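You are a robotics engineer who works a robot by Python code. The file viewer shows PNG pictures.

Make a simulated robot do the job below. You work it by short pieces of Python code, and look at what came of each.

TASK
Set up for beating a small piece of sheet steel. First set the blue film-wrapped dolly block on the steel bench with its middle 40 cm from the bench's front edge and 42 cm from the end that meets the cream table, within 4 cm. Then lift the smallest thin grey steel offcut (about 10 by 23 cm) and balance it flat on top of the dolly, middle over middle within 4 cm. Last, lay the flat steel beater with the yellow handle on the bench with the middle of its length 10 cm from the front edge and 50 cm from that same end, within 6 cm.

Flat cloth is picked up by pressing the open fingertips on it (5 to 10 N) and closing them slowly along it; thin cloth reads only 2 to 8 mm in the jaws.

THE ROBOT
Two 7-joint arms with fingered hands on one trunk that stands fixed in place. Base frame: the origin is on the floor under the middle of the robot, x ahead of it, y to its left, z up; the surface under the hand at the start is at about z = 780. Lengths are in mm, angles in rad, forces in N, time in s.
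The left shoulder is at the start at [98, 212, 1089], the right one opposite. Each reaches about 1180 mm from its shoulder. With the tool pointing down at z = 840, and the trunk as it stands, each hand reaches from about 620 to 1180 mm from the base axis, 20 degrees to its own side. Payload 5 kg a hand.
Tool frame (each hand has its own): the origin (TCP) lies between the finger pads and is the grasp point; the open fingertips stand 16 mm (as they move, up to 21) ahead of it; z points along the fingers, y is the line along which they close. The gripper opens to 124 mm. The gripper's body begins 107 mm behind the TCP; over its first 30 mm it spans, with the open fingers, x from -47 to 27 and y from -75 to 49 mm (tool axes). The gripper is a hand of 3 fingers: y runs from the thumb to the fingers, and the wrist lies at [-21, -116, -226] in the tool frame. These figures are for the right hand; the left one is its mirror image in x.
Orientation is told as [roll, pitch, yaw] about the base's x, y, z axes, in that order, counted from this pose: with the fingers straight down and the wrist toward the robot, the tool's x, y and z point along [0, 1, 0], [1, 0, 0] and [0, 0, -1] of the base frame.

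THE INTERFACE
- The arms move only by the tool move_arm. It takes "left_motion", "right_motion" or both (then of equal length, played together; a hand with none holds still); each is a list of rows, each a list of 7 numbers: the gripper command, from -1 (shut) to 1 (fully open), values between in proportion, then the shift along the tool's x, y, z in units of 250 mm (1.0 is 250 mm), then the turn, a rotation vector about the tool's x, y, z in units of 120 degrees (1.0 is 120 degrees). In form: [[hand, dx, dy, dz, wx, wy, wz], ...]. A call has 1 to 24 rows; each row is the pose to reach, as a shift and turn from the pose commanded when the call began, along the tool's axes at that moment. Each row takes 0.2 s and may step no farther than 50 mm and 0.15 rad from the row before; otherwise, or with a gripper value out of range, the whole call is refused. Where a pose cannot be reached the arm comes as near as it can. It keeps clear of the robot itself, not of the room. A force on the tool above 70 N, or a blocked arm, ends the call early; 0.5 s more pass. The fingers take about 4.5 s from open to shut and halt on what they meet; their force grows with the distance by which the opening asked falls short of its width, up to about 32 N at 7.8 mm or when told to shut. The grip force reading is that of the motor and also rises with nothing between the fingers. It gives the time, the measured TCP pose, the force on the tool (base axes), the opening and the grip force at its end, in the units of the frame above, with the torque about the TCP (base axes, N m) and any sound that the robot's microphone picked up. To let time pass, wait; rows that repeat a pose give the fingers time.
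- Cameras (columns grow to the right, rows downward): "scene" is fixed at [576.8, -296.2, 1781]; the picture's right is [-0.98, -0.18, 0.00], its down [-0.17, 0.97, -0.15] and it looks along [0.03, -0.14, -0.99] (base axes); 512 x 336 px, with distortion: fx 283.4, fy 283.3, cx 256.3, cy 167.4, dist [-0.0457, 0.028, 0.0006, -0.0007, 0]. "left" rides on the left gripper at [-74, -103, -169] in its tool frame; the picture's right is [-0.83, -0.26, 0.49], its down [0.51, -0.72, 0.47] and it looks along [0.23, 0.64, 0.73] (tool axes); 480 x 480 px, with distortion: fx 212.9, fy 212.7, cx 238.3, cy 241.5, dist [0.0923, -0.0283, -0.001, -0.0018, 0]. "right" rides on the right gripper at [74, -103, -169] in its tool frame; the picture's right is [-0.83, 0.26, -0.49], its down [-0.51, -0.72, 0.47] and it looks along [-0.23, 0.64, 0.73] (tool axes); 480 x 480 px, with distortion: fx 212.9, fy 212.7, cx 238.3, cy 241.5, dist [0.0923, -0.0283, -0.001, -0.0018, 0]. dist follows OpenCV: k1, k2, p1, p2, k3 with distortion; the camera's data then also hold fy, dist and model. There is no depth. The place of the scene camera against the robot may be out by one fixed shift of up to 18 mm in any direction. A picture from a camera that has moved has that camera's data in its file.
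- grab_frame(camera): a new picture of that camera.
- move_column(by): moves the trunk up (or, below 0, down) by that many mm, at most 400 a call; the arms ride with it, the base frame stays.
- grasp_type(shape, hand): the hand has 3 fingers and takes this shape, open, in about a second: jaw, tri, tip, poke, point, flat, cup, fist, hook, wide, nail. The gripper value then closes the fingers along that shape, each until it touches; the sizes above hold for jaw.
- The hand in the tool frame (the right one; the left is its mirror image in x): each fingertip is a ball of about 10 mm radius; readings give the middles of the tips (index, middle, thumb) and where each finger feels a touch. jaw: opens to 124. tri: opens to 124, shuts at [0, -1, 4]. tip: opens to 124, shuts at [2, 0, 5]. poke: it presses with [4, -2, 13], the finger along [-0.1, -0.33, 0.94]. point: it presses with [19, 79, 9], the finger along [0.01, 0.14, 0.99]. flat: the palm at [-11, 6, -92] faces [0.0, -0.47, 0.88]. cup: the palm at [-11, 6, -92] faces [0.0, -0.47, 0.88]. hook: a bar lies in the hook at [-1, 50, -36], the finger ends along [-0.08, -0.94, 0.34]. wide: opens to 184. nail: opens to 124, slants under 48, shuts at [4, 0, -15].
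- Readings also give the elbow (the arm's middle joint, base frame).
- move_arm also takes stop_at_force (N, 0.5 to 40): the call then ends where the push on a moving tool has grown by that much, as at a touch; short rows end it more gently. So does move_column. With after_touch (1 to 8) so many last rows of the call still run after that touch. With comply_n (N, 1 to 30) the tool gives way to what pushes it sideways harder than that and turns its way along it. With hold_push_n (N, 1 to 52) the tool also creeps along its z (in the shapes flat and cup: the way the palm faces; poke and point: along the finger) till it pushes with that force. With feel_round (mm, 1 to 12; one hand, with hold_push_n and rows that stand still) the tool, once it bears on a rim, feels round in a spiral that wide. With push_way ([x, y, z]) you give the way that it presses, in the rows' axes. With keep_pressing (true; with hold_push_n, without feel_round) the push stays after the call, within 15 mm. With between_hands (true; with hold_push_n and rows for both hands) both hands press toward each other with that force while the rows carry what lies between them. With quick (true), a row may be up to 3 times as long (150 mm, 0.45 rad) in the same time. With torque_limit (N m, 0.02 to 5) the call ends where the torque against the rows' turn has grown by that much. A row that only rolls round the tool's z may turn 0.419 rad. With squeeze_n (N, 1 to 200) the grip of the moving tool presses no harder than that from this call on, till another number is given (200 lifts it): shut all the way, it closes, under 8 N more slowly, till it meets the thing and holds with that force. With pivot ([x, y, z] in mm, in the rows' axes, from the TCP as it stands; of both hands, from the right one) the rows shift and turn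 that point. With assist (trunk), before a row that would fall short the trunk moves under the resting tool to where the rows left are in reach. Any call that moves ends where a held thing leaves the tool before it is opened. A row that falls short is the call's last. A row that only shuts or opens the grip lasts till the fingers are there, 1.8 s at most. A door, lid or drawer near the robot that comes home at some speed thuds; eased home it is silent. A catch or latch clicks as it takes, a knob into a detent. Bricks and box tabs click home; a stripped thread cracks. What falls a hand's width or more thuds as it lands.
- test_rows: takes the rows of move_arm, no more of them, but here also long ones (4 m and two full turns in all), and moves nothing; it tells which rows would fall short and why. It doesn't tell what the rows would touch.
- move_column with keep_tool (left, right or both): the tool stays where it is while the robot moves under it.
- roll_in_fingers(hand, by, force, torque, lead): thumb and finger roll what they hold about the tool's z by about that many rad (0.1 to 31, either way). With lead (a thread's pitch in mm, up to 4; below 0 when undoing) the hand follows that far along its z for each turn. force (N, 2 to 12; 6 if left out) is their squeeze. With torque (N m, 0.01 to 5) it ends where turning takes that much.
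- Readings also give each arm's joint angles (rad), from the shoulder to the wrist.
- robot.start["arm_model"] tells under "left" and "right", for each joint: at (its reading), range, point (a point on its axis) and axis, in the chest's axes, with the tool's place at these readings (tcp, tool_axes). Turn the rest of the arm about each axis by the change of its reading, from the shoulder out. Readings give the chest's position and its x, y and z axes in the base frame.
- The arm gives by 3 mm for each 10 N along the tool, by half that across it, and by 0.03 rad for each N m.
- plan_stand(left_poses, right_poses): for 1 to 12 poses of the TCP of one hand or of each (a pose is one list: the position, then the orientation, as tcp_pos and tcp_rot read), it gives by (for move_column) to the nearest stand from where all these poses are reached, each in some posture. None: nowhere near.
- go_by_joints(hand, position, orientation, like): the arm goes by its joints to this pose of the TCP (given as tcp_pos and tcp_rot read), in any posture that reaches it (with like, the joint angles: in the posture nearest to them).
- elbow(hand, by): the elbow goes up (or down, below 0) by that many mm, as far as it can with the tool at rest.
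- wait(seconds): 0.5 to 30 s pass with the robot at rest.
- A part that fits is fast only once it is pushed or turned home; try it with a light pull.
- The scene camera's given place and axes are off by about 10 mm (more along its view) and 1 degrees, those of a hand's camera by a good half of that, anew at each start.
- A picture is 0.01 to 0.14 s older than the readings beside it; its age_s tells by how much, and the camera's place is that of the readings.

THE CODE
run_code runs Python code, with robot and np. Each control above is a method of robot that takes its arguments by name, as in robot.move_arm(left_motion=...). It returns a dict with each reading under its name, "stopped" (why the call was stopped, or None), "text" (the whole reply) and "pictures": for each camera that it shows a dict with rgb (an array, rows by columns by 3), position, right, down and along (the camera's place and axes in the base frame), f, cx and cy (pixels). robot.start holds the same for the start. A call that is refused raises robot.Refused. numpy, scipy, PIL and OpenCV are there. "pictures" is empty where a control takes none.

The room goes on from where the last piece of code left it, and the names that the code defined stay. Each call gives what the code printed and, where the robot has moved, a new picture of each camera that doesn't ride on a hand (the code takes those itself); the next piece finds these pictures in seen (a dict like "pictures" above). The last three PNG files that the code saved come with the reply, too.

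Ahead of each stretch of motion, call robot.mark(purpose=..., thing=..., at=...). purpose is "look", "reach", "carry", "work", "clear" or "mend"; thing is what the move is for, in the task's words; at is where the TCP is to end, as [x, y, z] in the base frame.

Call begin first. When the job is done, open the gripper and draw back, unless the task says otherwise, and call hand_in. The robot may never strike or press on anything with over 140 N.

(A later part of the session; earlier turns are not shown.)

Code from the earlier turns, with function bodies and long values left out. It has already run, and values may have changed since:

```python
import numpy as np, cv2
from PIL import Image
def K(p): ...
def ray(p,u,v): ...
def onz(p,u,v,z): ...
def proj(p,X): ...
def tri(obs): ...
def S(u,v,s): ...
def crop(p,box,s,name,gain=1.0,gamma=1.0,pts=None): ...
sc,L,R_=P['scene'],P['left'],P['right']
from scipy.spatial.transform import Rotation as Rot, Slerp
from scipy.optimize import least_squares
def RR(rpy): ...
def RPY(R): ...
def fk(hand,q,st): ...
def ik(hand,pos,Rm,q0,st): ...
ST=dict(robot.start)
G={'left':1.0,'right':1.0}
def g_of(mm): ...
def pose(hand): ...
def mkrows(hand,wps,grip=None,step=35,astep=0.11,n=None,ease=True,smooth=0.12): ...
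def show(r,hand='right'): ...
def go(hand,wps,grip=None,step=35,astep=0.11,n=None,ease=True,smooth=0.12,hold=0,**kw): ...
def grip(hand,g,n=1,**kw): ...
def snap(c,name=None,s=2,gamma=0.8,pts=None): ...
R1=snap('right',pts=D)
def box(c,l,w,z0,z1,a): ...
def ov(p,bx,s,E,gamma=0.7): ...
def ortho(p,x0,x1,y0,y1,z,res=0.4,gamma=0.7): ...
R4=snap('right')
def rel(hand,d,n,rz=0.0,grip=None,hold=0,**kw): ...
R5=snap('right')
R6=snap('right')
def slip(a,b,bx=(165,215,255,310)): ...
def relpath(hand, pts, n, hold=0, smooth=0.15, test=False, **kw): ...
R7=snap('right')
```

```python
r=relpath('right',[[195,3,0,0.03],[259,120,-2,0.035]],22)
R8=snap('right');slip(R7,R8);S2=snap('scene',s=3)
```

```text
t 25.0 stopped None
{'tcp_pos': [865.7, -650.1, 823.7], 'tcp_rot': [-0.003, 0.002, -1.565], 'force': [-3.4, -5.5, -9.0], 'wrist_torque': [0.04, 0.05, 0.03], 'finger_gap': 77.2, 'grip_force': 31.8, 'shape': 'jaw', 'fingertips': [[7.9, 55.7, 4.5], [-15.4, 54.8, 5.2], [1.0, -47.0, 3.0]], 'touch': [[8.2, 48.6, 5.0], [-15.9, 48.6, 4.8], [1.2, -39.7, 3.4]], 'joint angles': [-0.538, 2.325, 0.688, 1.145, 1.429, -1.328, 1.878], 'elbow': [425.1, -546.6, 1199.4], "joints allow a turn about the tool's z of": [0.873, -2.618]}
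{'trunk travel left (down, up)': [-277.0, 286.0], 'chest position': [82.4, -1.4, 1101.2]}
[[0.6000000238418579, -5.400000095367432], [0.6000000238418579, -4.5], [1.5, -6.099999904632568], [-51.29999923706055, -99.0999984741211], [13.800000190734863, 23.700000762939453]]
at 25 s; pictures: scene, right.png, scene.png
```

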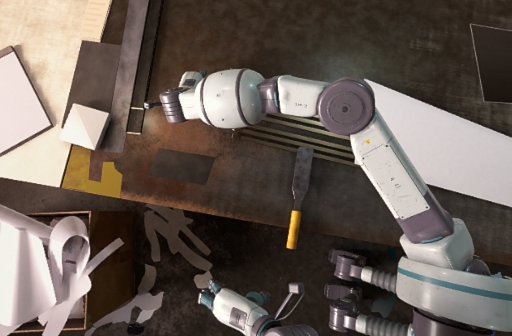

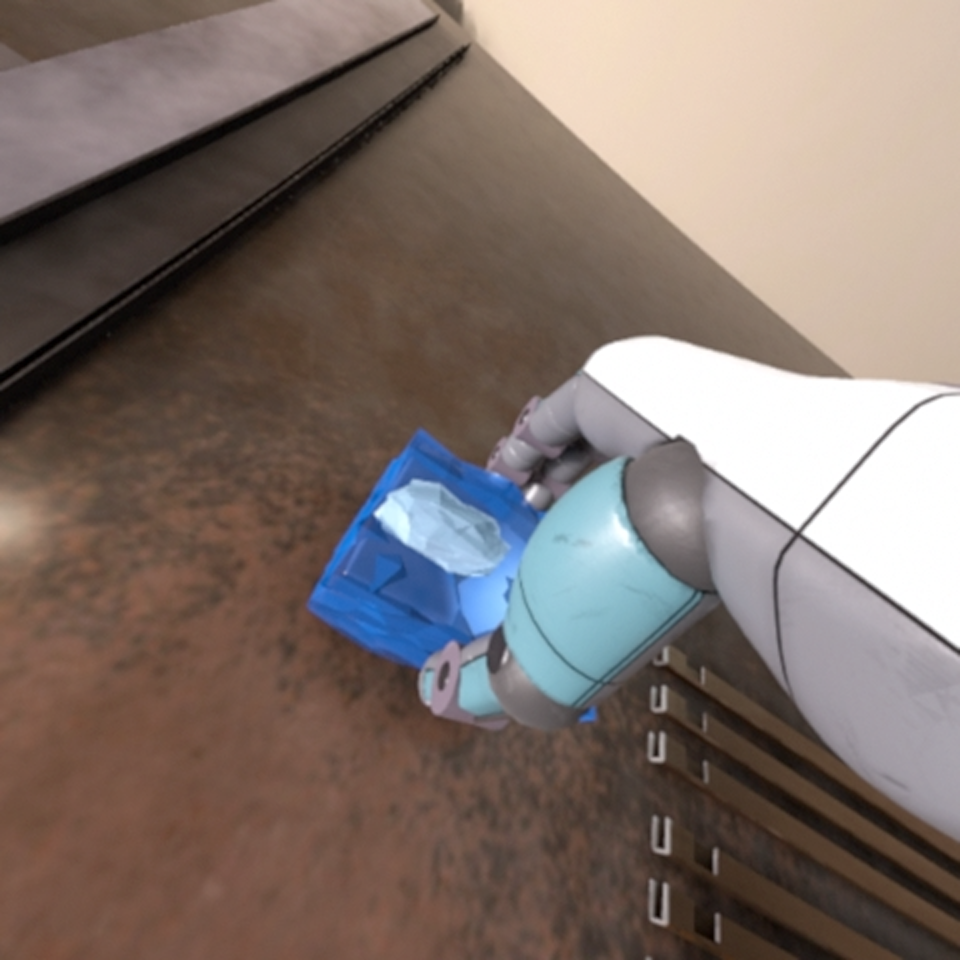

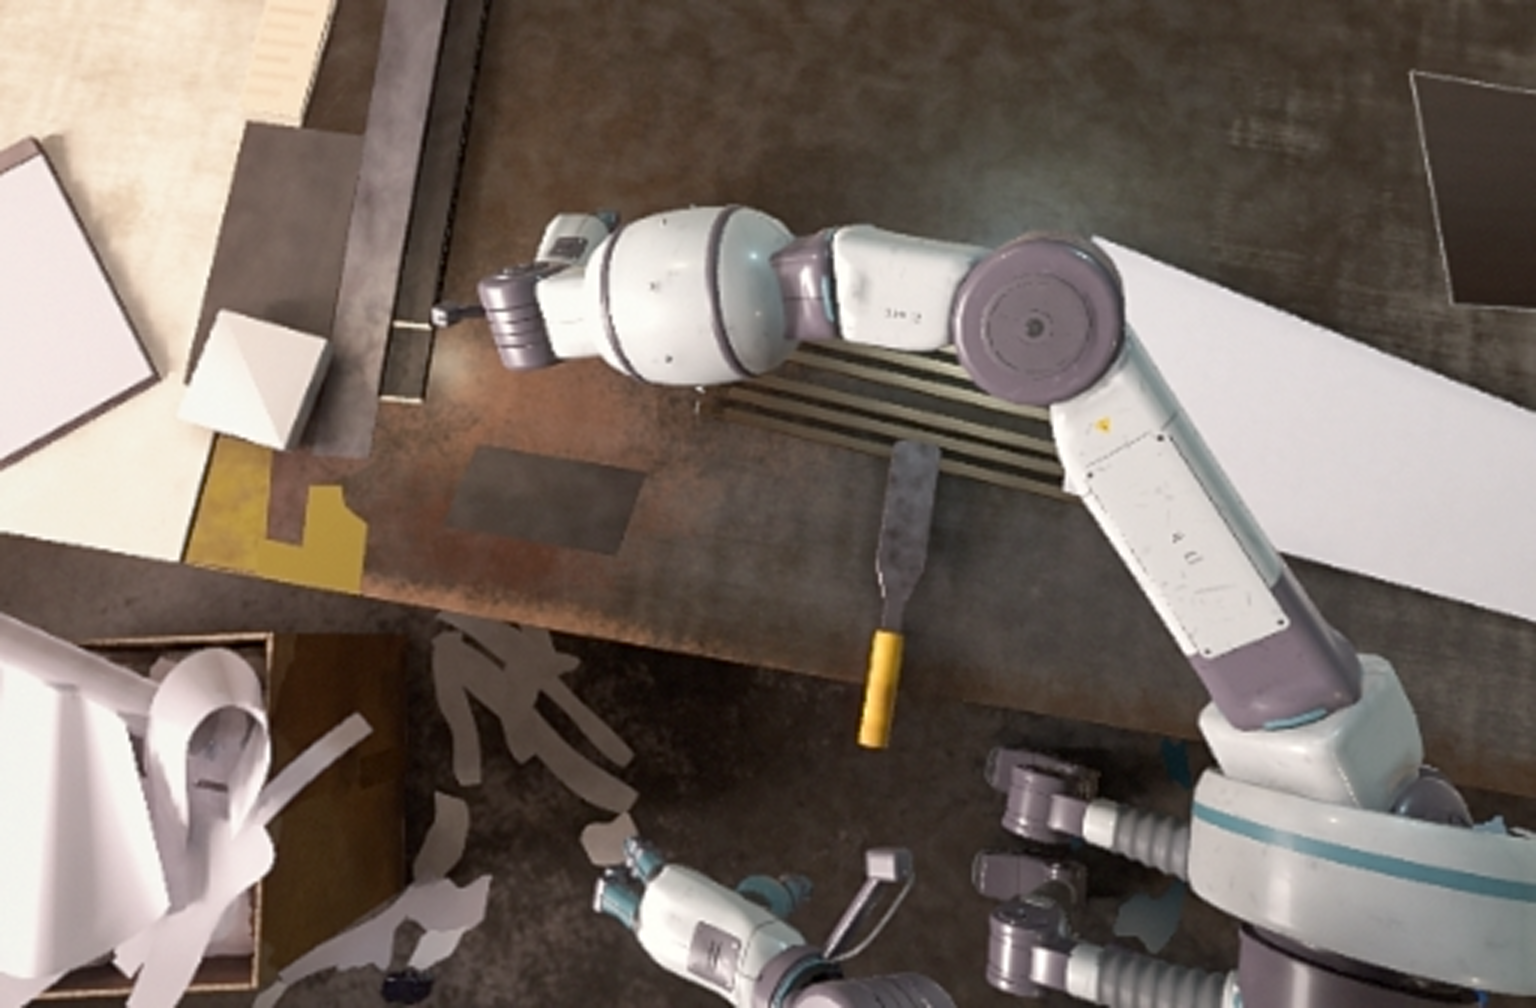

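```python
robot.mark(purpose='clear',thing='blue film-wrapped dolly block',at=[865,-650,885])
r=rel('right',[-1,-2,-4],4,grip=1.0)
robot.mark(purpose='reach',thing='smallest thin grey steel offcut',at=[880,-400,797])
wps=[[865,-652,895,0,0,-1.57],[872,-500,895,0,0,-0.75],[880,-402,845,0,0,-0.03],[880,-400,820,0,0,0.012]]
t=robot.test_rows(right_motion=mkrows('right',wps,smooth=0.08))['text'];print(t)
if t.startswith('every') and ST['right_finger_gap']>100:
    r=go('right',wps,smooth=0.08)
SH=np.array([[977,-347,783],[956,-449.5,783],[755.5,-453,783],[771,-348.6,783]])
R9=snap('right',pts=SH);S3=snap('scene',s=3);L2=snap('left',pts=SH)
```

```text
t 26.2 stopped None
{'tcp_pos': [862.6, -649.9, 823.7], 'tcp_rot': [-0.003, 0.004, -1.567], 'force': [-0.4, -0.1, -0.4], 'wrist_torque': [0.02, -0.02, 0.04], 'finger_gap': 111.4, 'grip_force': 0.1, 'shape': 'jaw', 'fingertips': [[7.9, 65.6, 4.6], [-15.3, 68.5, 4.6], [-0.3, -63.8, 2.8]], 'joint angles': [-0.539, 2.321, 0.684, 1.147, 1.429, -1.325, 1.881], 'elbow': [426.3, -545.8, 1199.2], "joints allow a turn about the tool's z of": [0.873, -2.618]}
{'trunk travel left (down, up)': [-277.0, 286.0], 'chest position': [82.1, -0.7, 1101.4]}
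every row is in reach
right fingertips at the last pose, as now bent (base frame): [[946.0, -393.0, 812.0], [949.0, -416.0, 813.0], [815.0, -402.0, 814.0]]
t 30.5 stopped None
{'tcp_pos': [878.9, -401.0, 816.3], 'tcp_rot': [-0.008, -0.004, 0.012], 'force': [0.8, 0.8, 0.5], 'wrist_torque': [0.0, -0.02, 0.0], 'finger_gap': 123.0, 'grip_force': 0.0, 'shape': 'jaw', 'fingertips': [[9.2, 68.5, 5.7], [-15.0, 70.8, 4.8], [-0.2, -72.3, 1.6]], 'joint angles': [-0.478, 2.208, 0.778, 1.58, 1.375, -0.639, 0.775], 'elbow': [382.2, -583.0, 1199.4], "joints allow a turn about the tool's z of": [2.094, -2.094]}
{'trunk travel left (down, up)': [-277.0, 286.0], 'chest position': [82.1, -0.7, 1101.2]}
at 31 s; pictures: scene, right.png, scene.png, left.png
```

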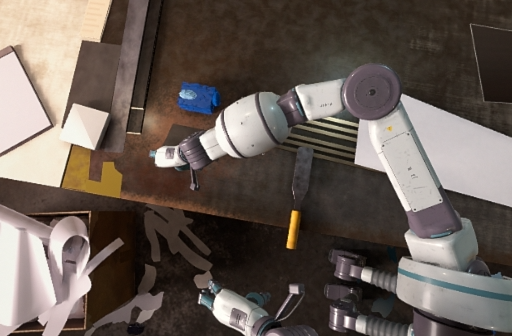

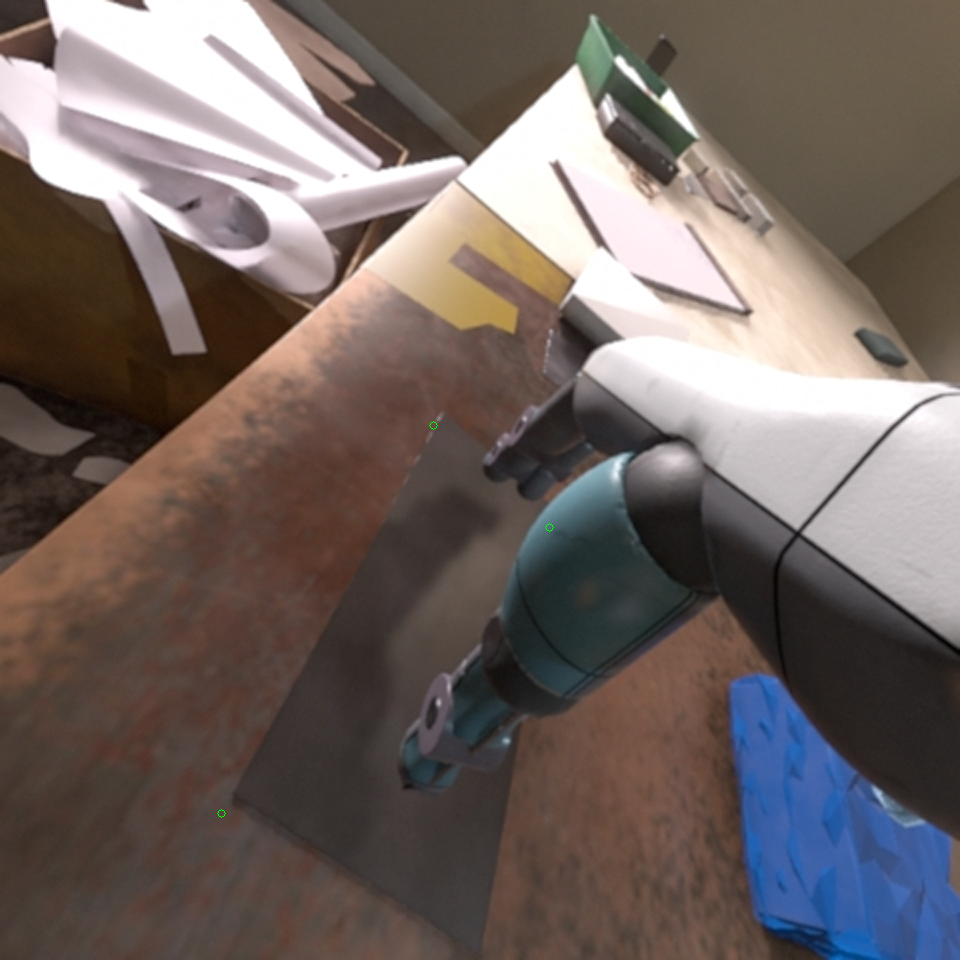

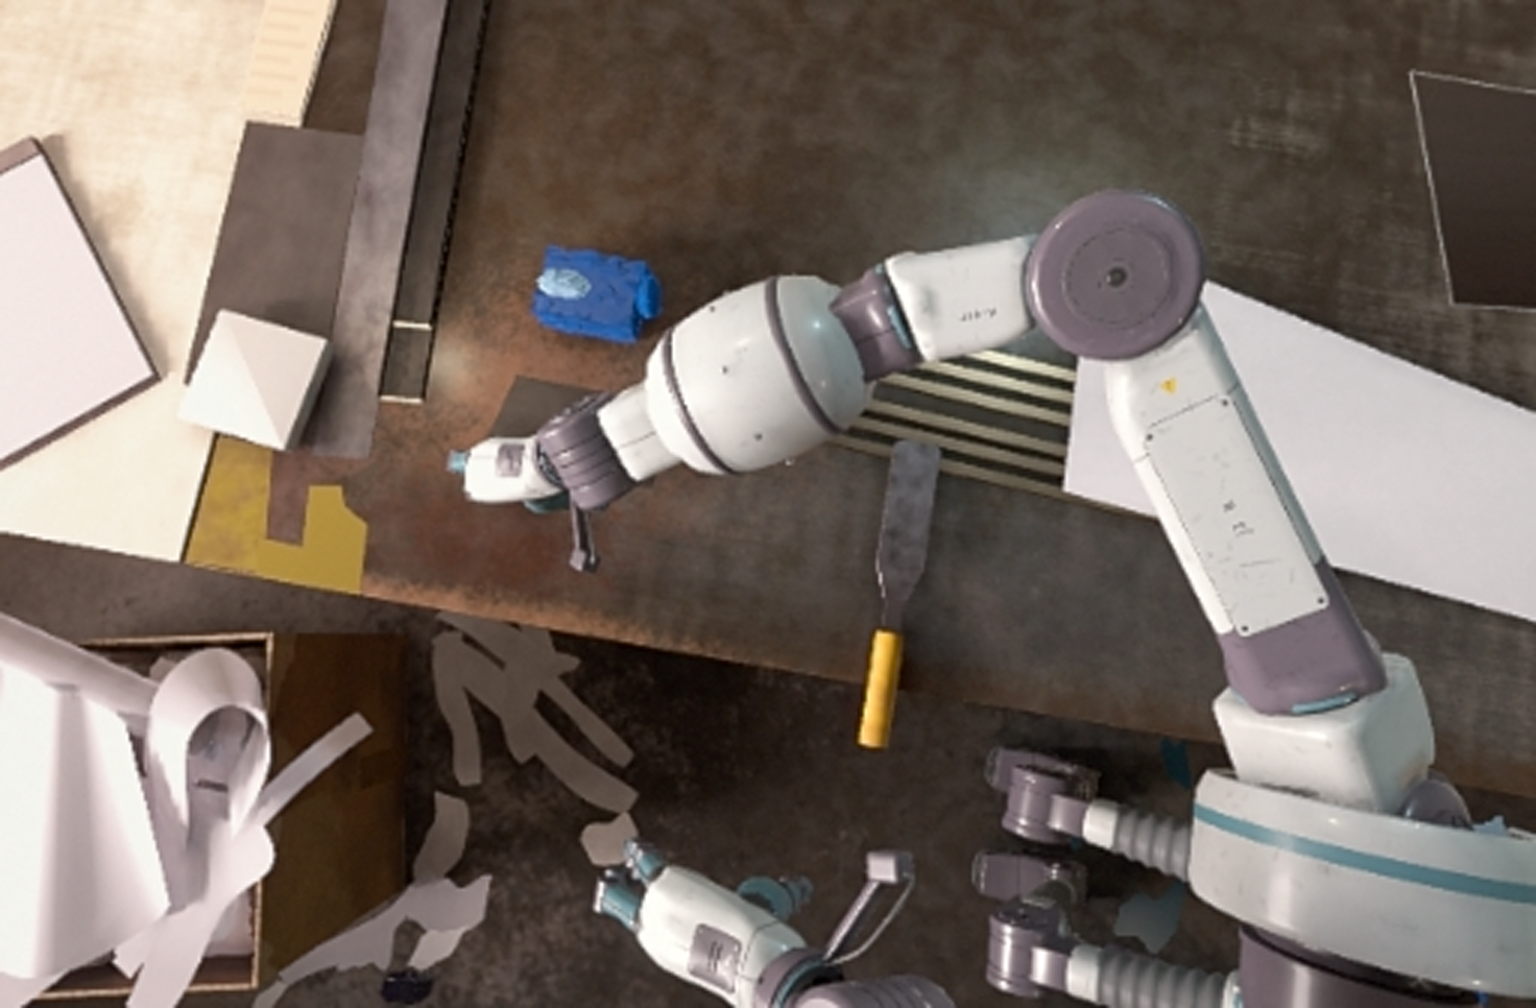

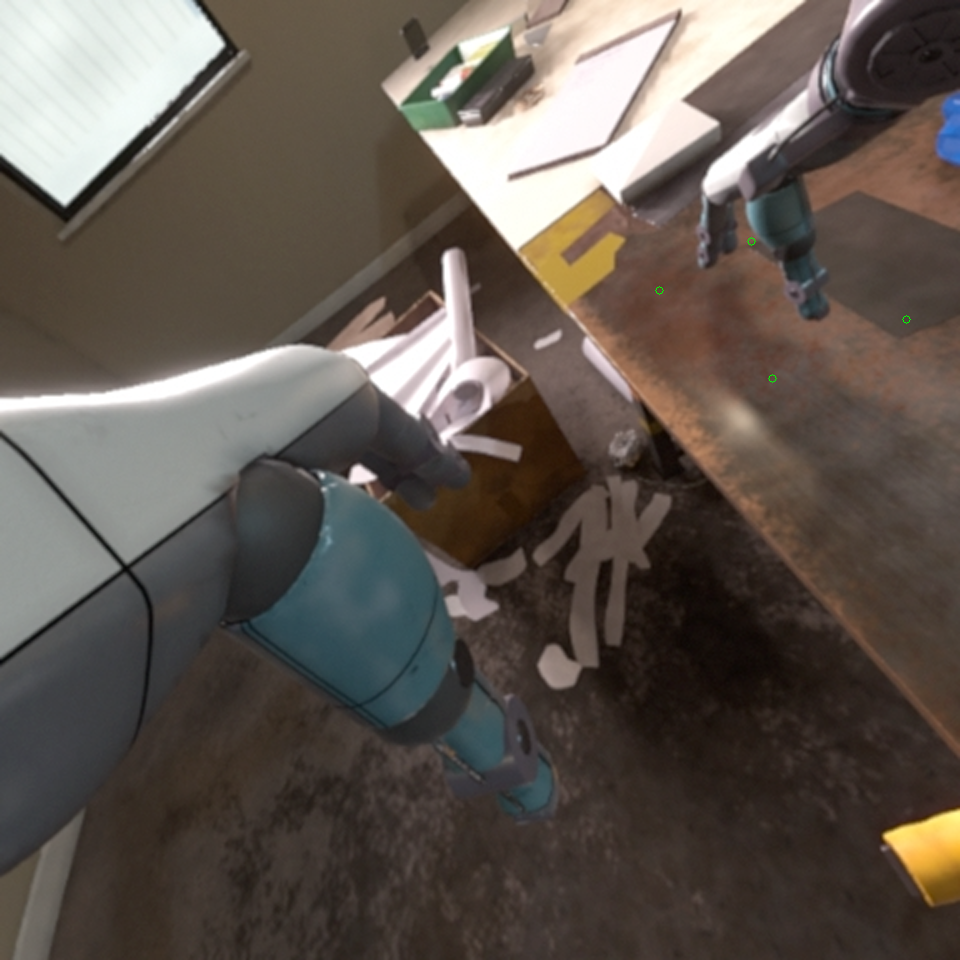

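```python
print(r['text'])
R10=snap('right',pts=SH);S4=robot.grab_frame(camera='scene')['pictures']['scene'];rr=robot.grab_frame(camera='left');L3=rr['pictures']['left'];print(rr['text'])
o=[ortho(p,650,1050,-720,-230,783,res=0.8) for p in (R9,R10,S4)]
Image.fromarray(np.hstack(o)).save('a.png')
o=[ortho(p,650,1050,-720,-230,783,res=0.8) for p in (L,L3,sc)]
Image.fromarray(np.hstack(o)).save('b.png')
```

```text
time_s: 30.5
left_tcp_pos: [595.2, -79.7, 1029.8]
left_tcp_rot: [-0.001, -0.001, -0.002]
left_force: [0.0, 0.2, -0.3]
left_wrist_torque: [0.03, -0.03, -0.01]
left_finger_gap: 123.9
left_grip_force: 0.0
left_shape: jaw
left_fingertips: [[-9.4, 70.7, 4.0], [15.9, 71.7, 4.9], [-0.9, -72.3, 2.0]]
left_joint angles: [2.183, 0.356, -1.15, 2.166, 1.105, -2.011, 1.569]
left_elbow: [558.9, 346.7, 1097.8]
right_tcp_pos: [878.9, -401.0, 816.3]
right_tcp_rot: [-0.008, -0.004, 0.012]
right_force: [0.8, 0.8, 0.5]
right_wrist_torque: [0.0, -0.02, 0.0]
right_finger_gap: 123.0
right_grip_force: 0.0
right_shape: jaw
right_fingertips: [[9.2, 68.5, 5.7], [-15.0, 70.8, 4.8], [-0.2, -72.3, 1.6]]
right_joint angles: [-0.478, 2.208, 0.778, 1.58, 1.375, -0.639, 0.775]
right_elbow: [382.2, -583.0, 1199.4]
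right joints allow a turn about the tool's z of: [2.094, -2.094]
trunk travel left (down, up): [-277.0, 286.0]
chest position: [82.1, -0.7, 1101.2]
chest axes: [[0.8087, 0.0, -0.5882], [0.0, 1.0, 0.0], [0.5882, 0.0, 0.8087]]
taken
at 31 s; pictures: right.png, a.png, b.png
```

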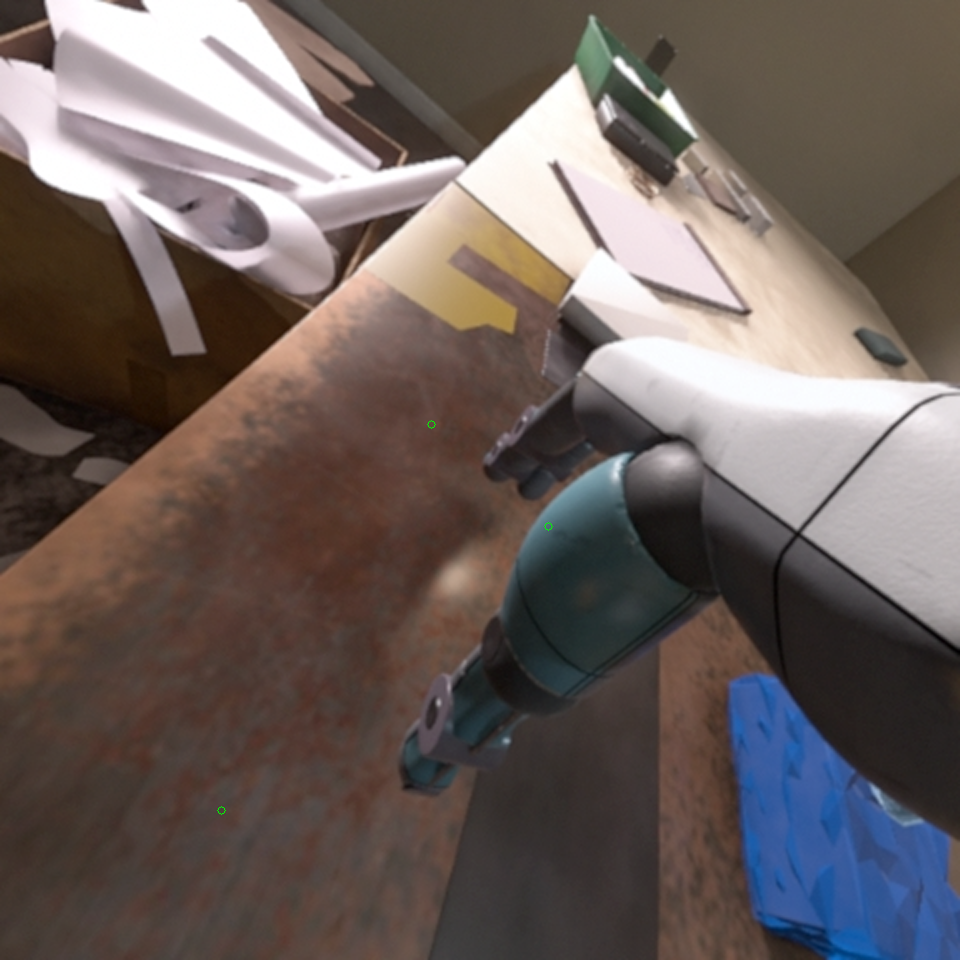

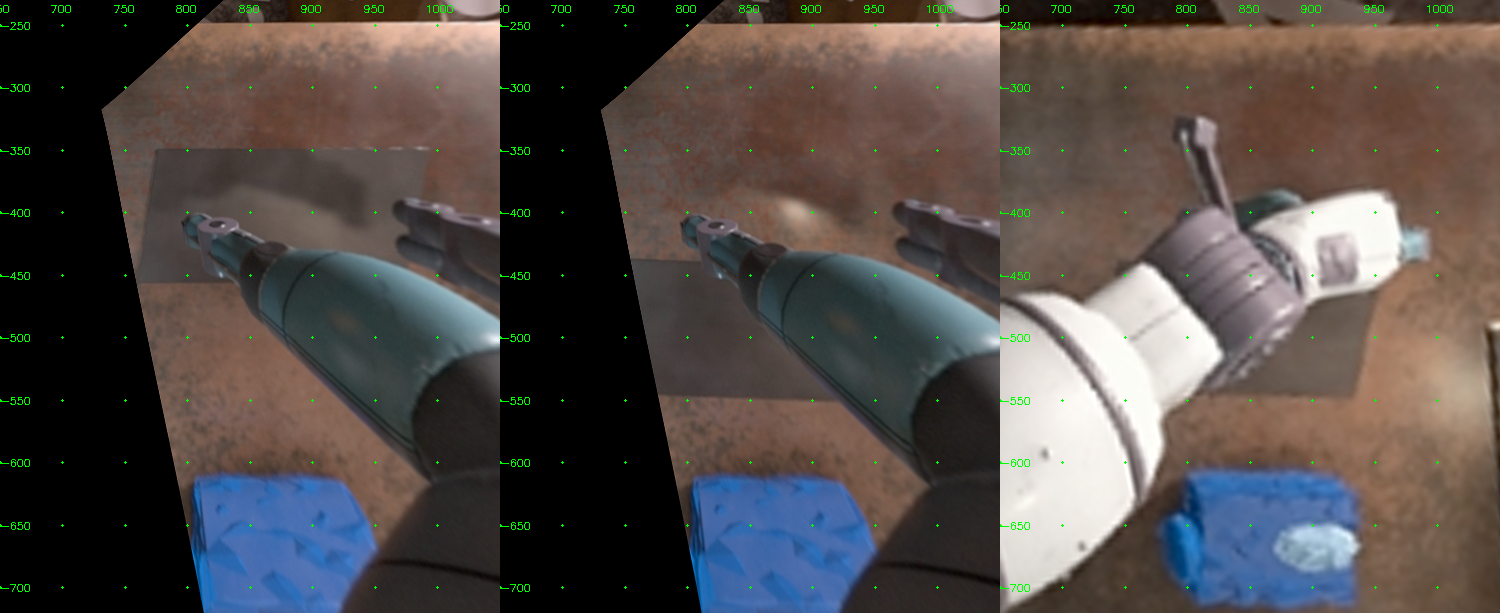

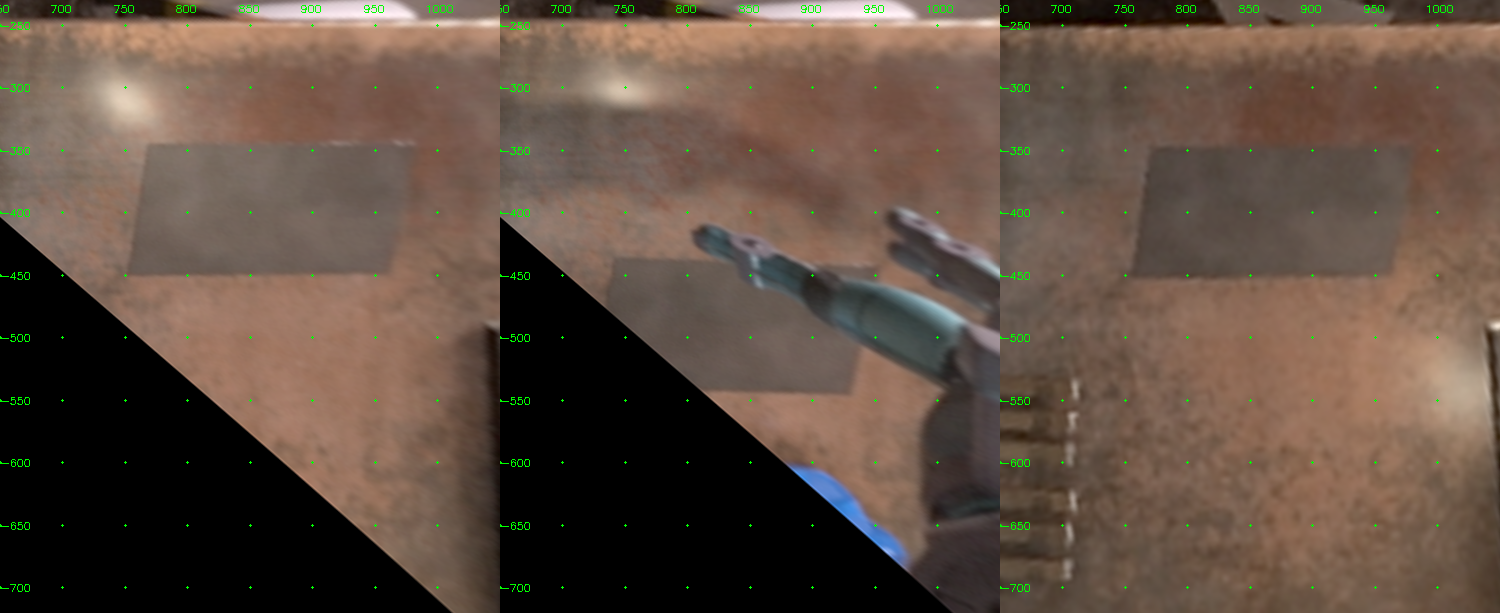

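```python
robot.mark(purpose='reach',thing='smallest thin grey steel offcut',at=[855,-492,796])
r=go('right',[[856,-488,815,0,-0.012,-0.025],[855,-492,808,0,-0.012,-0.025]],step=22)
R11=snap('right');S5=robot.grab_frame(camera='scene')['pictures']['scene'];L4=robot.grab_frame(camera='left')['pictures']['left']
o=[ortho(p,650,1050,-720,-230,783,res=0.8) for p in (R11,L4,S5)]
Image.fromarray(np.hstack(o)).save('a.png')
```

```text
t 33.0 stopped None
{'tcp_pos': [856.3, -492.2, 811.0], 'tcp_rot': [0.003, -0.012, -0.02], 'force': [-0.9, 0.1, 0.8], 'wrist_torque': [0.02, 0.0, -0.01], 'finger_gap': 123.0, 'grip_force': 0.1, 'shape': 'jaw', 'fingertips': [[9.2, 68.5, 5.7], [-15.0, 70.8, 4.8], [-0.2, -72.3, 1.6]], 'joint angles': [-0.45, 2.079, 0.745, 1.552, 1.442, -0.607, 0.616], 'elbow': [332.9, -614.4, 1184.8], "joints allow a turn about the tool's z of": [2.793, -2.269]}
{'trunk travel left (down, up)': [-277.0, 286.0], 'chest position': [82.1, -0.7, 1101.2]}
at 33 s; pictures: scene, right.png, a.png
```

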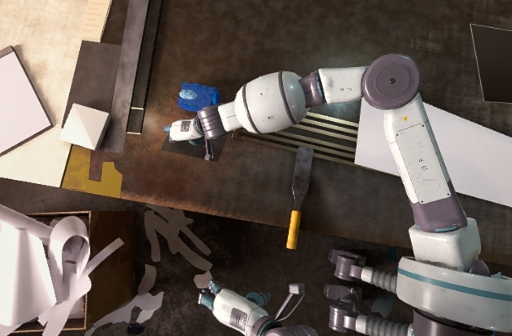

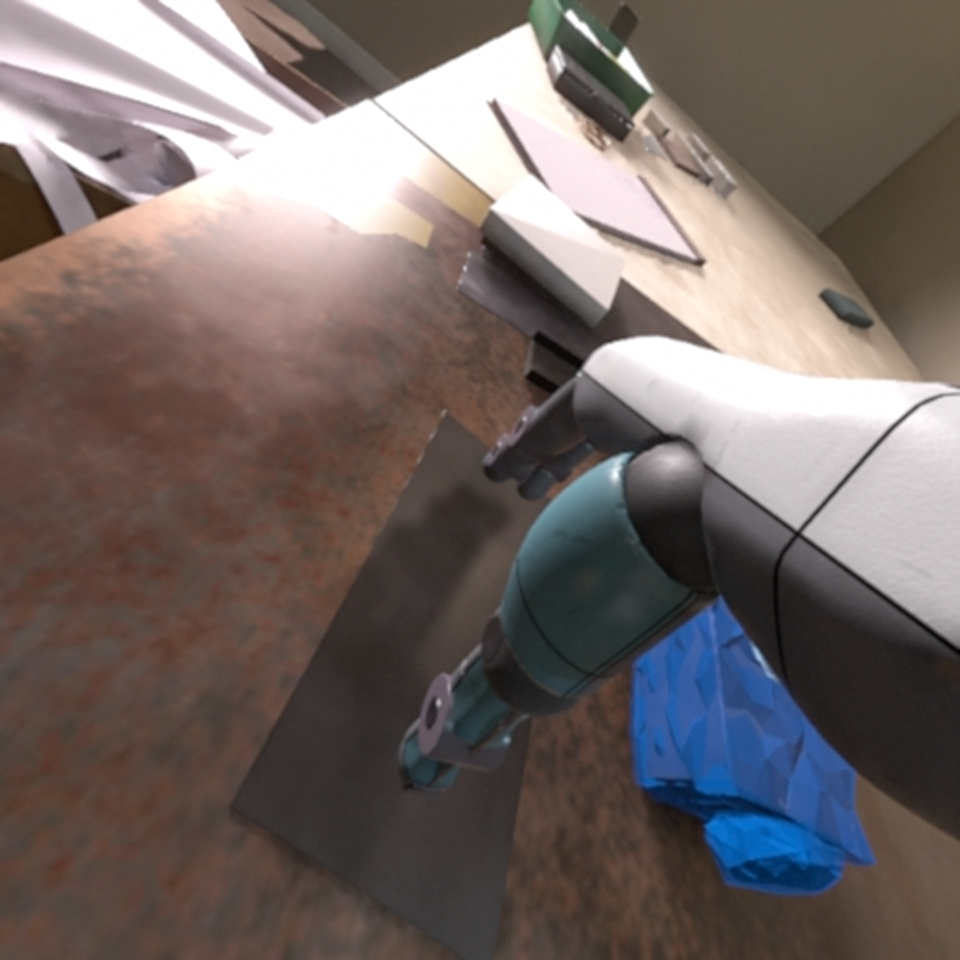

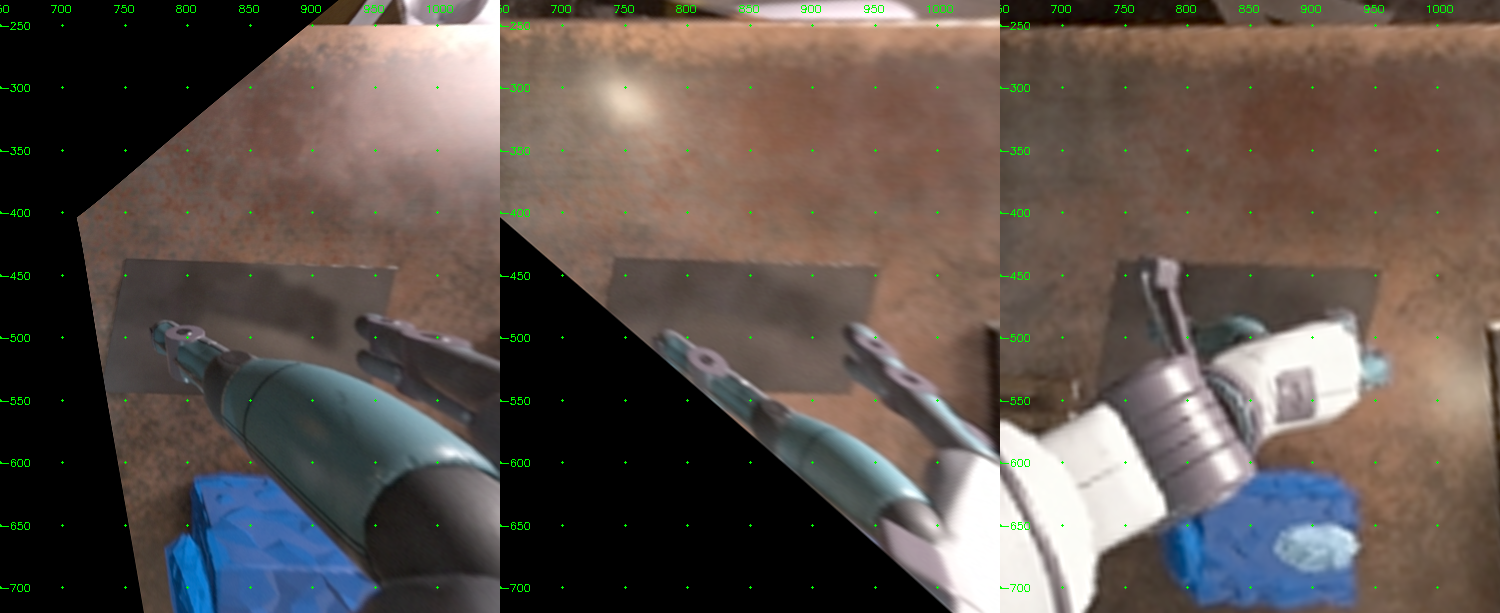

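```python
r=rel('right',[0,0,-24],8,stop_at_force=6)
R12=snap('right')
```

```text
t 35.0 stopped stopped in row 7 (right hand): the force on the tool changed by as much as was asked; the commanded pose now lies on the row's line, as far along as the tool got
{'tcp_pos': [858.0, -492.1, 794.5], 'tcp_rot': [0.0, -0.022, -0.021], 'force': [-0.4, 0.2, -0.1], 'wrist_torque': [0.0, -0.03, -0.01], 'finger_gap': 117.2, 'grip_force': 0.0, 'shape': 'jaw', 'fingertips': [[9.2, 68.5, 5.7], [-15.6, 72.4, 5.4], [0.1, -72.1, 1.6]], 'touch': [None, None, [-0.2, -72.0, 12.6]], 'joint angles': [-0.469, 2.084, 0.735, 1.55, 1.408, -0.576, 0.648], 'elbow': [340.9, -617.2, 1178.4], "joints allow a turn about the tool's z of": [2.793, -2.094]}
{'trunk travel left (down, up)': [-278.0, 286.0], 'chest position': [81.8, -0.5, 1101.2], 'stopped in row 7 (right hand)': "the force on the tool changed by as much as was asked; the commanded pose now lies on the row's line, as far along as the tool got"}
at 35 s; pictures: scene, right.png
```

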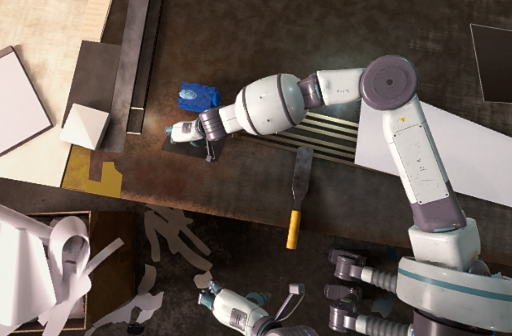

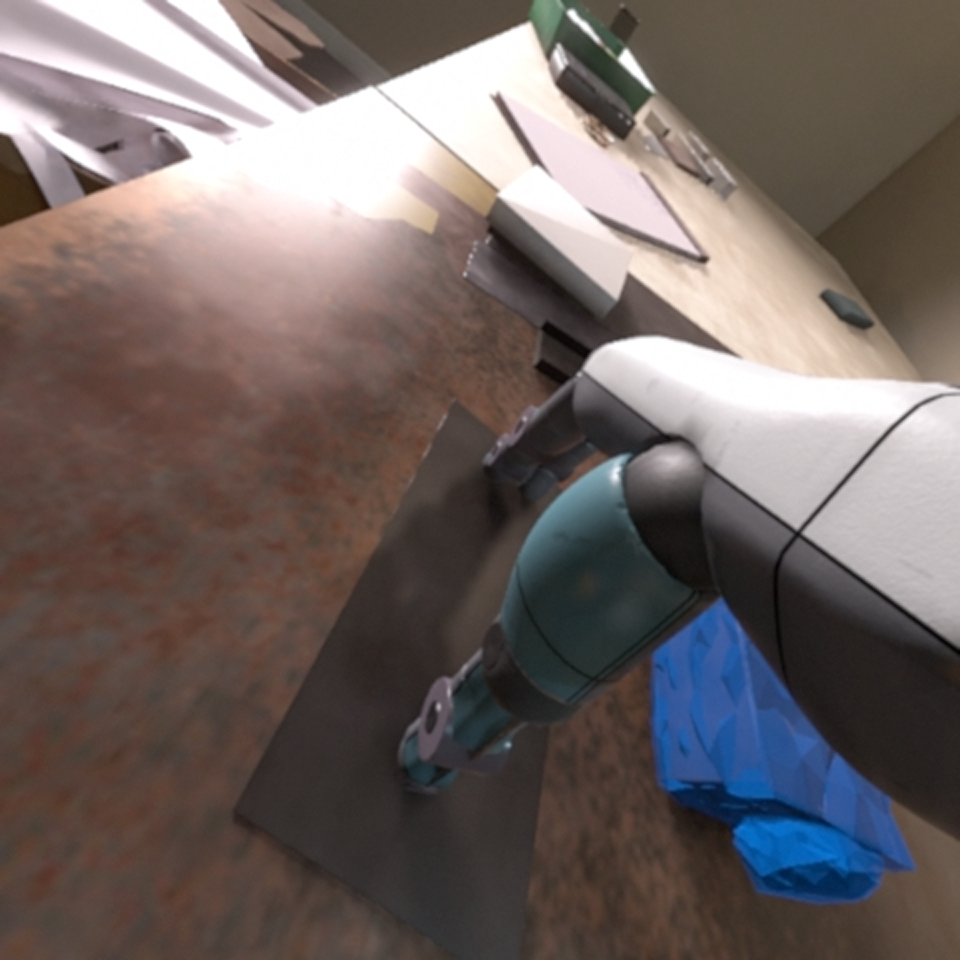

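```python
robot.mark(purpose='work',thing='smallest thin grey steel offcut',at=[850,-284,794])
r=rel('right',[0,0,-6],3)
relpath('right',[[-8,208,0,-1.54]],22,test=True,Rc=pose('right')[1])
R13=robot.grab_frame(camera='right')['pictures']['right']
Image.fromarray(ortho(R13,700,1000,-580,-400,781,res=0.3)).save('a.png')
```

```text
t 36.1 stopped None
{'tcp_pos': [855.7, -492.2, 794.5], 'tcp_rot': [0.005, -0.026, -0.021], 'force': [-0.9, 0.2, 8.8], 'wrist_torque': [-0.14, -0.43, -0.02], 'finger_gap': 116.0, 'grip_force': 0.1, 'shape': 'jaw', 'fingertips': [[9.2, 68.5, 5.7], [-15.7, 72.2, 4.2], [0.1, -72.1, 1.6]], 'touch': [None, [-14.4, 75.2, 14.0], [-0.7, -73.0, 10.7]], 'joint angles': [-0.473, 2.082, 0.735, 1.548, 1.407, -0.567, 0.649], 'elbow': [334.1, -616.8, 1180.1], "joints allow a turn about the tool's z of": [2.793, -2.094]}
{'trunk travel left (down, up)': [-278.0, 286.0], 'chest position': [81.0, 0.0, 1100.8]}
every row is in reach
right fingertips at the last pose, as now bent (base frame): [[858.0, -353.0, 785.0], [833.0, -357.0, 786.0], [848.0, -212.0, 784.0]]
at 36 s; pictures: scene, a.png
```

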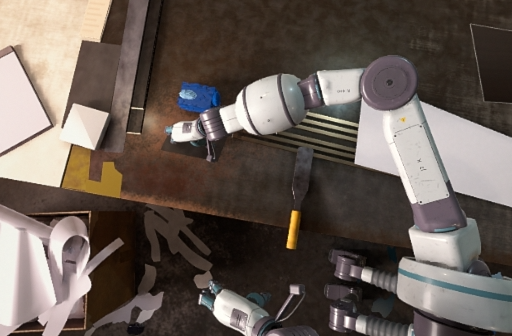

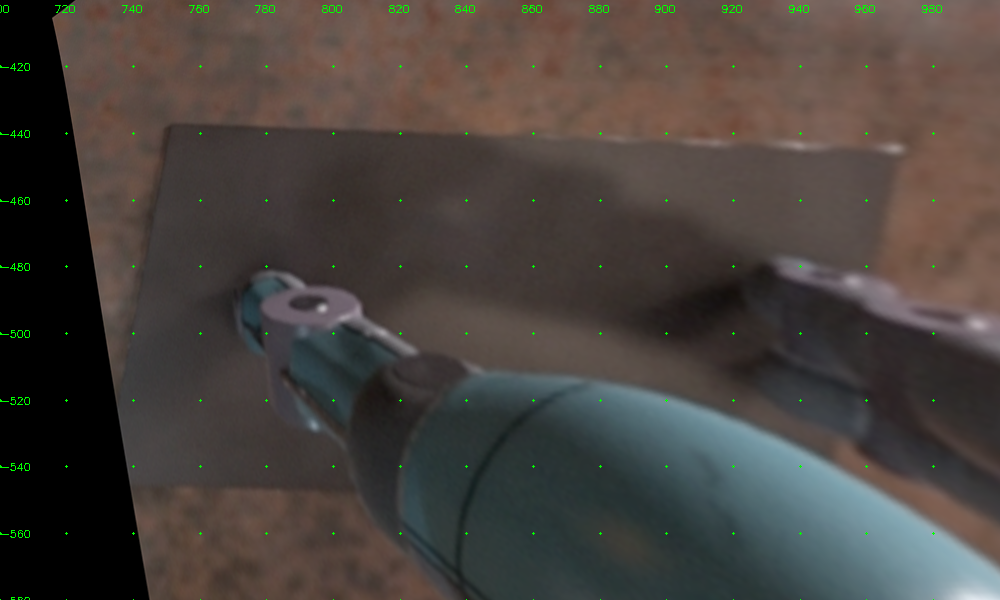

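```python
def slide(d,rz,n,lean=0.0,push=13,hand='right'):
    Rc=pose(hand)[1];v=np.ones(n)
    if n>=6: v[0]=v[-1]=0.35; v[1]=v[-2]=0.75
    t=np.cumsum(v)/v.sum()
    if lean: t=np.r_[0,0,t]
    rows=[]
    for ti in t:
        Rt=Rot.from_rotvec([0,0,rz*ti]).as_matrix()@Rc@Rot.from_rotvec([lean,0,0]).as_matrix()
        rows.append([float(a) for a in [G[hand],*(Rc.T@np.array(d,float)*ti/250),*(Rot.from_matrix(Rc.T@Rt).as_rotvec()/(2*np.pi/3))]])
    r=robot.move_arm(**{hand+'_motion':rows},hold_push_n=push);show(r,hand);return r
def look3(x0=680,x1=1030,y0=-600,y1=-120,z=781,res=0.7):
    ps=[robot.grab_frame(camera=c)['pictures'][c] for c in('right','left','scene')]
    Image.fromarray(np.hstack([ortho(p,x0,x1,y0,y1,z,res=res) for p in ps])).save('a.png');return ps
r=slide([-3,80,0],-0.6,11,lean=-0.025)
V1=look3()
```

```text
t 41.2 stopped None
{'tcp_pos': [853.6, -412.7, 794.7], 'tcp_rot': [-0.005, -0.03, -0.62], 'force': [0.9, -3.9, 13.0], 'wrist_torque': [0.15, 0.34, 0.13], 'finger_gap': 112.7, 'grip_force': 0.0, 'shape': 'jaw', 'fingertips': [[9.2, 68.5, 5.7], [-16.6, 70.8, 4.7], [0.9, -69.2, 2.1]], 'touch': [None, [-11.1, 73.6, 16.0], [4.6, -78.0, 12.6]], 'joint angles': [-0.499, 2.255, 0.771, 1.689, 1.049, -1.025, 1.635], 'elbow': [399.0, -567.2, 1202.5], "joints allow a turn about the tool's z of": [1.92, -0.873]}
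{'trunk travel left (down, up)': [-278.0, 286.0], 'chest position': [80.9, -0.3, 1100.8]}
at 41 s; pictures: scene, a.png
```

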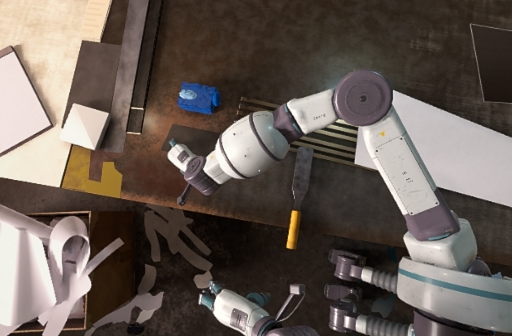

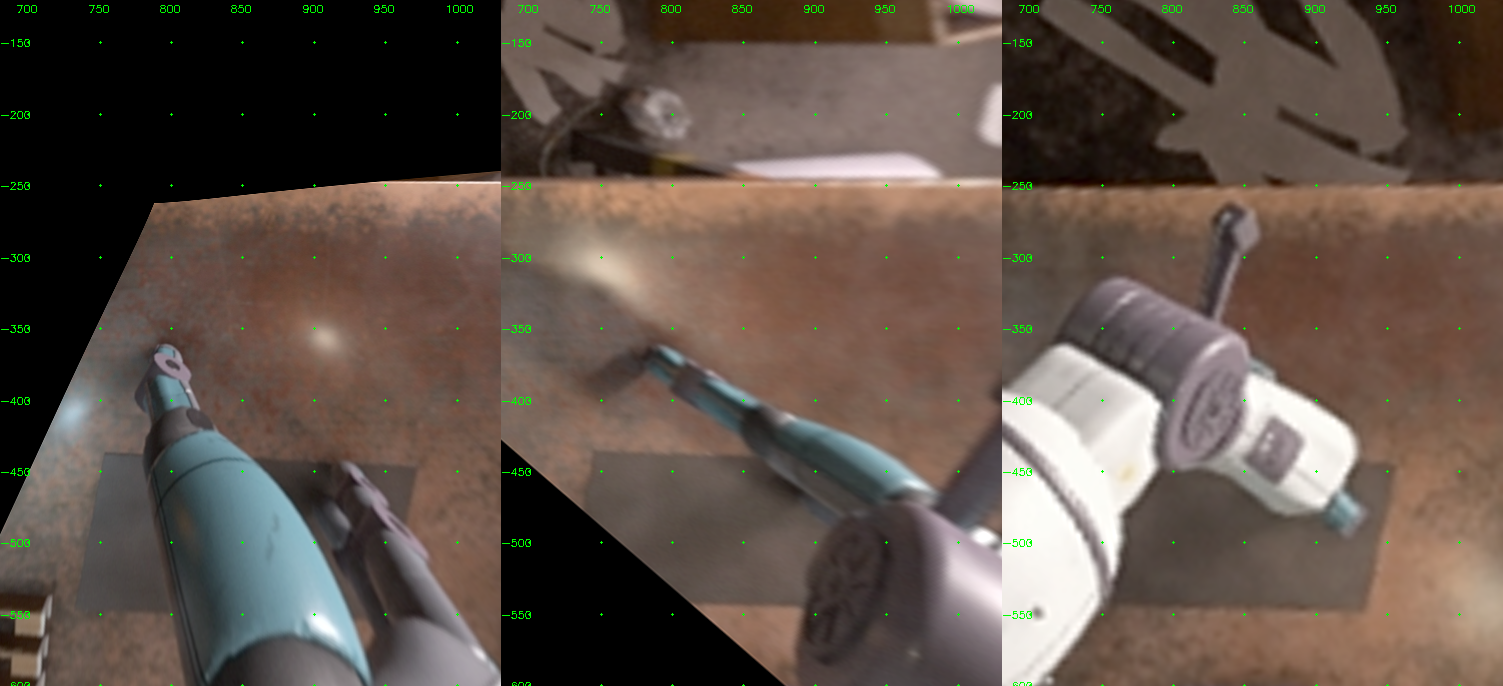

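```python
views={'sc':(sc,'s'),'S5':(S5,'s'),'L':(L,'l'),'R_':(R_,'r'),'R8':(R8,'r'),'R7':(R7,'r'),'R10':(R10,'r'),'R13':(R13,'r'),'V1':(V1[0],'r'),'R1':(R1,'r')}
X0,X1,Y0,Y1,res=450,1290,-950,-240,1.0
def hp(p):
    xs=np.arange(X0,X1,res);ys=np.arange(Y1,Y0,-res);X,Y=np.meshgrid(xs,ys)
    c=(np.c_[X.ravel(),Y.ravel(),np.full(X.size,780.)]-p['position'])@np.array([p['right'],p['down'],p['along']]).T
    x=c[:,0]/c[:,2];y=c[:,1]/c[:,2];k1,k2,p1,p2,k3=p['dist'];r2=x*x+y*y;f=1+k1*r2+k2*r2*r2
    u=p['f']*(x*f+2*p1*x*y+p2*(r2+2*x*x))+p['cx'];v=p['fy']*(y*f+p1*(r2+2*y*y)+2*p2*x*y)+p['cy'];u[(c[:,2]<=0)|(r2>2.6)]=-9
    a=p['rgb'].astype('f4')+8
    g=np.log(a[...,0])*1.5-0.7*np.log(a[...,1])
    o=cv2.remap(g,u.reshape(X.shape).astype('f4'),v.reshape(X.shape).astype('f4'),cv2.INTER_LINEAR,borderValue=float('nan'))
    return cv2.GaussianBlur(o,(0,0),2)-cv2.GaussianBlur(o,(25,25),7)
H={k:hp(v[0]) for k,v in views.items()}
M=[];ks=list(views)
for i,a in enumerate(ks):
  for b in ks[i+1:]:
    if views[a][1]==views[b][1]=='s':continue
    n=0
    for cy in range(45,700-45,30):
      for cx in range(45,840-45,30):
        x,y=X0+cx,Y1-cy
        if (x>1010 and y<-370) or (x<740 and -720<y<-490):continue
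        T=H[a][cy-24:cy+25,cx-24:cx+25];W=H[b][cy-44:cy+45,cx-44:cx+45]
        if np.isnan(T).any() or np.isnan(W).any() or np.abs(T).max()>0.3:continue
        c=cv2.matchTemplate(W,T,cv2.TM_CCOEFF_NORMED);j,k=np.unravel_index(c.argmax(),c.shape)
        if c[j,k]<0.72 or min(j,k)<3 or max(j,k)>37:continue
        c2=c.copy();c2[max(0,j-5):j+6,max(0,k-5):k+6]=-1
        if c2.max()>c[j,k]-0.2:continue
        dj=.5*(c[j-1,k]-c[j+1,k])/(c[j-1,k]-2*c[j,k]+c[j+1,k]);dk=.5*(c[j,k-1]-c[j,k+1])/(c[j,k-1]-2*c[j,k]+c[j,k+1])
        M.append((a,b,np.array([x,y,780.]),np.array([x+k+dk-20,y-(j+dj-20),780.])));n+=1
    if n:print(a,b,n,end='; ')
idx={'s':0,'l':6,'r':12}
def cor(p,c,th):
    t=th[idx[c]:idx[c]+6];Rm=np.array([p['right'],p['down'],p['along']]).T;R2=Rm@Rot.from_rotvec(t[3:]).as_matrix()
    q=dict(p);q.update(position=p['position']+Rm@t[:3],right=R2[:,0],down=R2[:,1],along=R2[:,2]);q['dR']=R2@Rm.T;return q
def resid(th):
    C={k:cor(v[0],v[1],th) for k,v in views.items()};out=[]
    for a,b,A,B in M:
        w=[]
        for k,Xp in((a,A),(b,B)):
            d=C[k]['dR']@(Xp-views[k][0]['position']);o=C[k]['position'];w.append((o+d*(780-o[2])/d[2])[:2])
        out+=list((w[0]-w[1])/2)
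    pr=np.r_[[12,12,18],[.015]*3,[5]*3,[.009]*3,[5]*3,[.009]*3]
    return np.r_[out,th/pr]
s=least_squares(resid,np.zeros(18),loss='soft_l1',x_scale=np.tile([5,5,5,.01,.01,.01],3));TH=s.x
np.set_printoptions(precision=3);print('\n',TH.reshape(3,6),np.median(np.abs(resid(np.zeros(18))))*2,np.median(np.abs(s.fun))*2);np.set_printoptions(precision=1)
Image.fromarray(np.hstack([ortho(cor(p,c,TH),700,1000,-720,-230,781,res=0.6) for p,c in((R13,'r'),(V1[1],'l'),(V1[2],'s'))])).save('a.png')
```

```text
sc L 29; sc R_ 68; sc R8 11; sc R7 9; sc R10 13; sc R13 2; sc V1 2; sc R1 17; S5 L 22; S5 R_ 33; S5 R8 9; S5 R7 5; S5 R10 17; S5 R13 16; S5 V1 16; S5 R1 9; L R_ 5; L R10 15; L R13 3; L V1 10; R_ R10 2; R_ R13 1; R_ V1 3; R8 V1 1; R7 R1 5; R10 R13 8; R10 V1 17; R13 V1 19; 
 [[-1.219 -1.96  -5.955 -0.    -0.007  0.009]
 [-0.734 -4.271  9.616  0.007  0.006 -0.007]
 [ 4.995  1.31   5.927 -0.001 -0.009  0.003]] 3.041418185428796 0.46004145680007014
at 41 s; pictures: a.png
```

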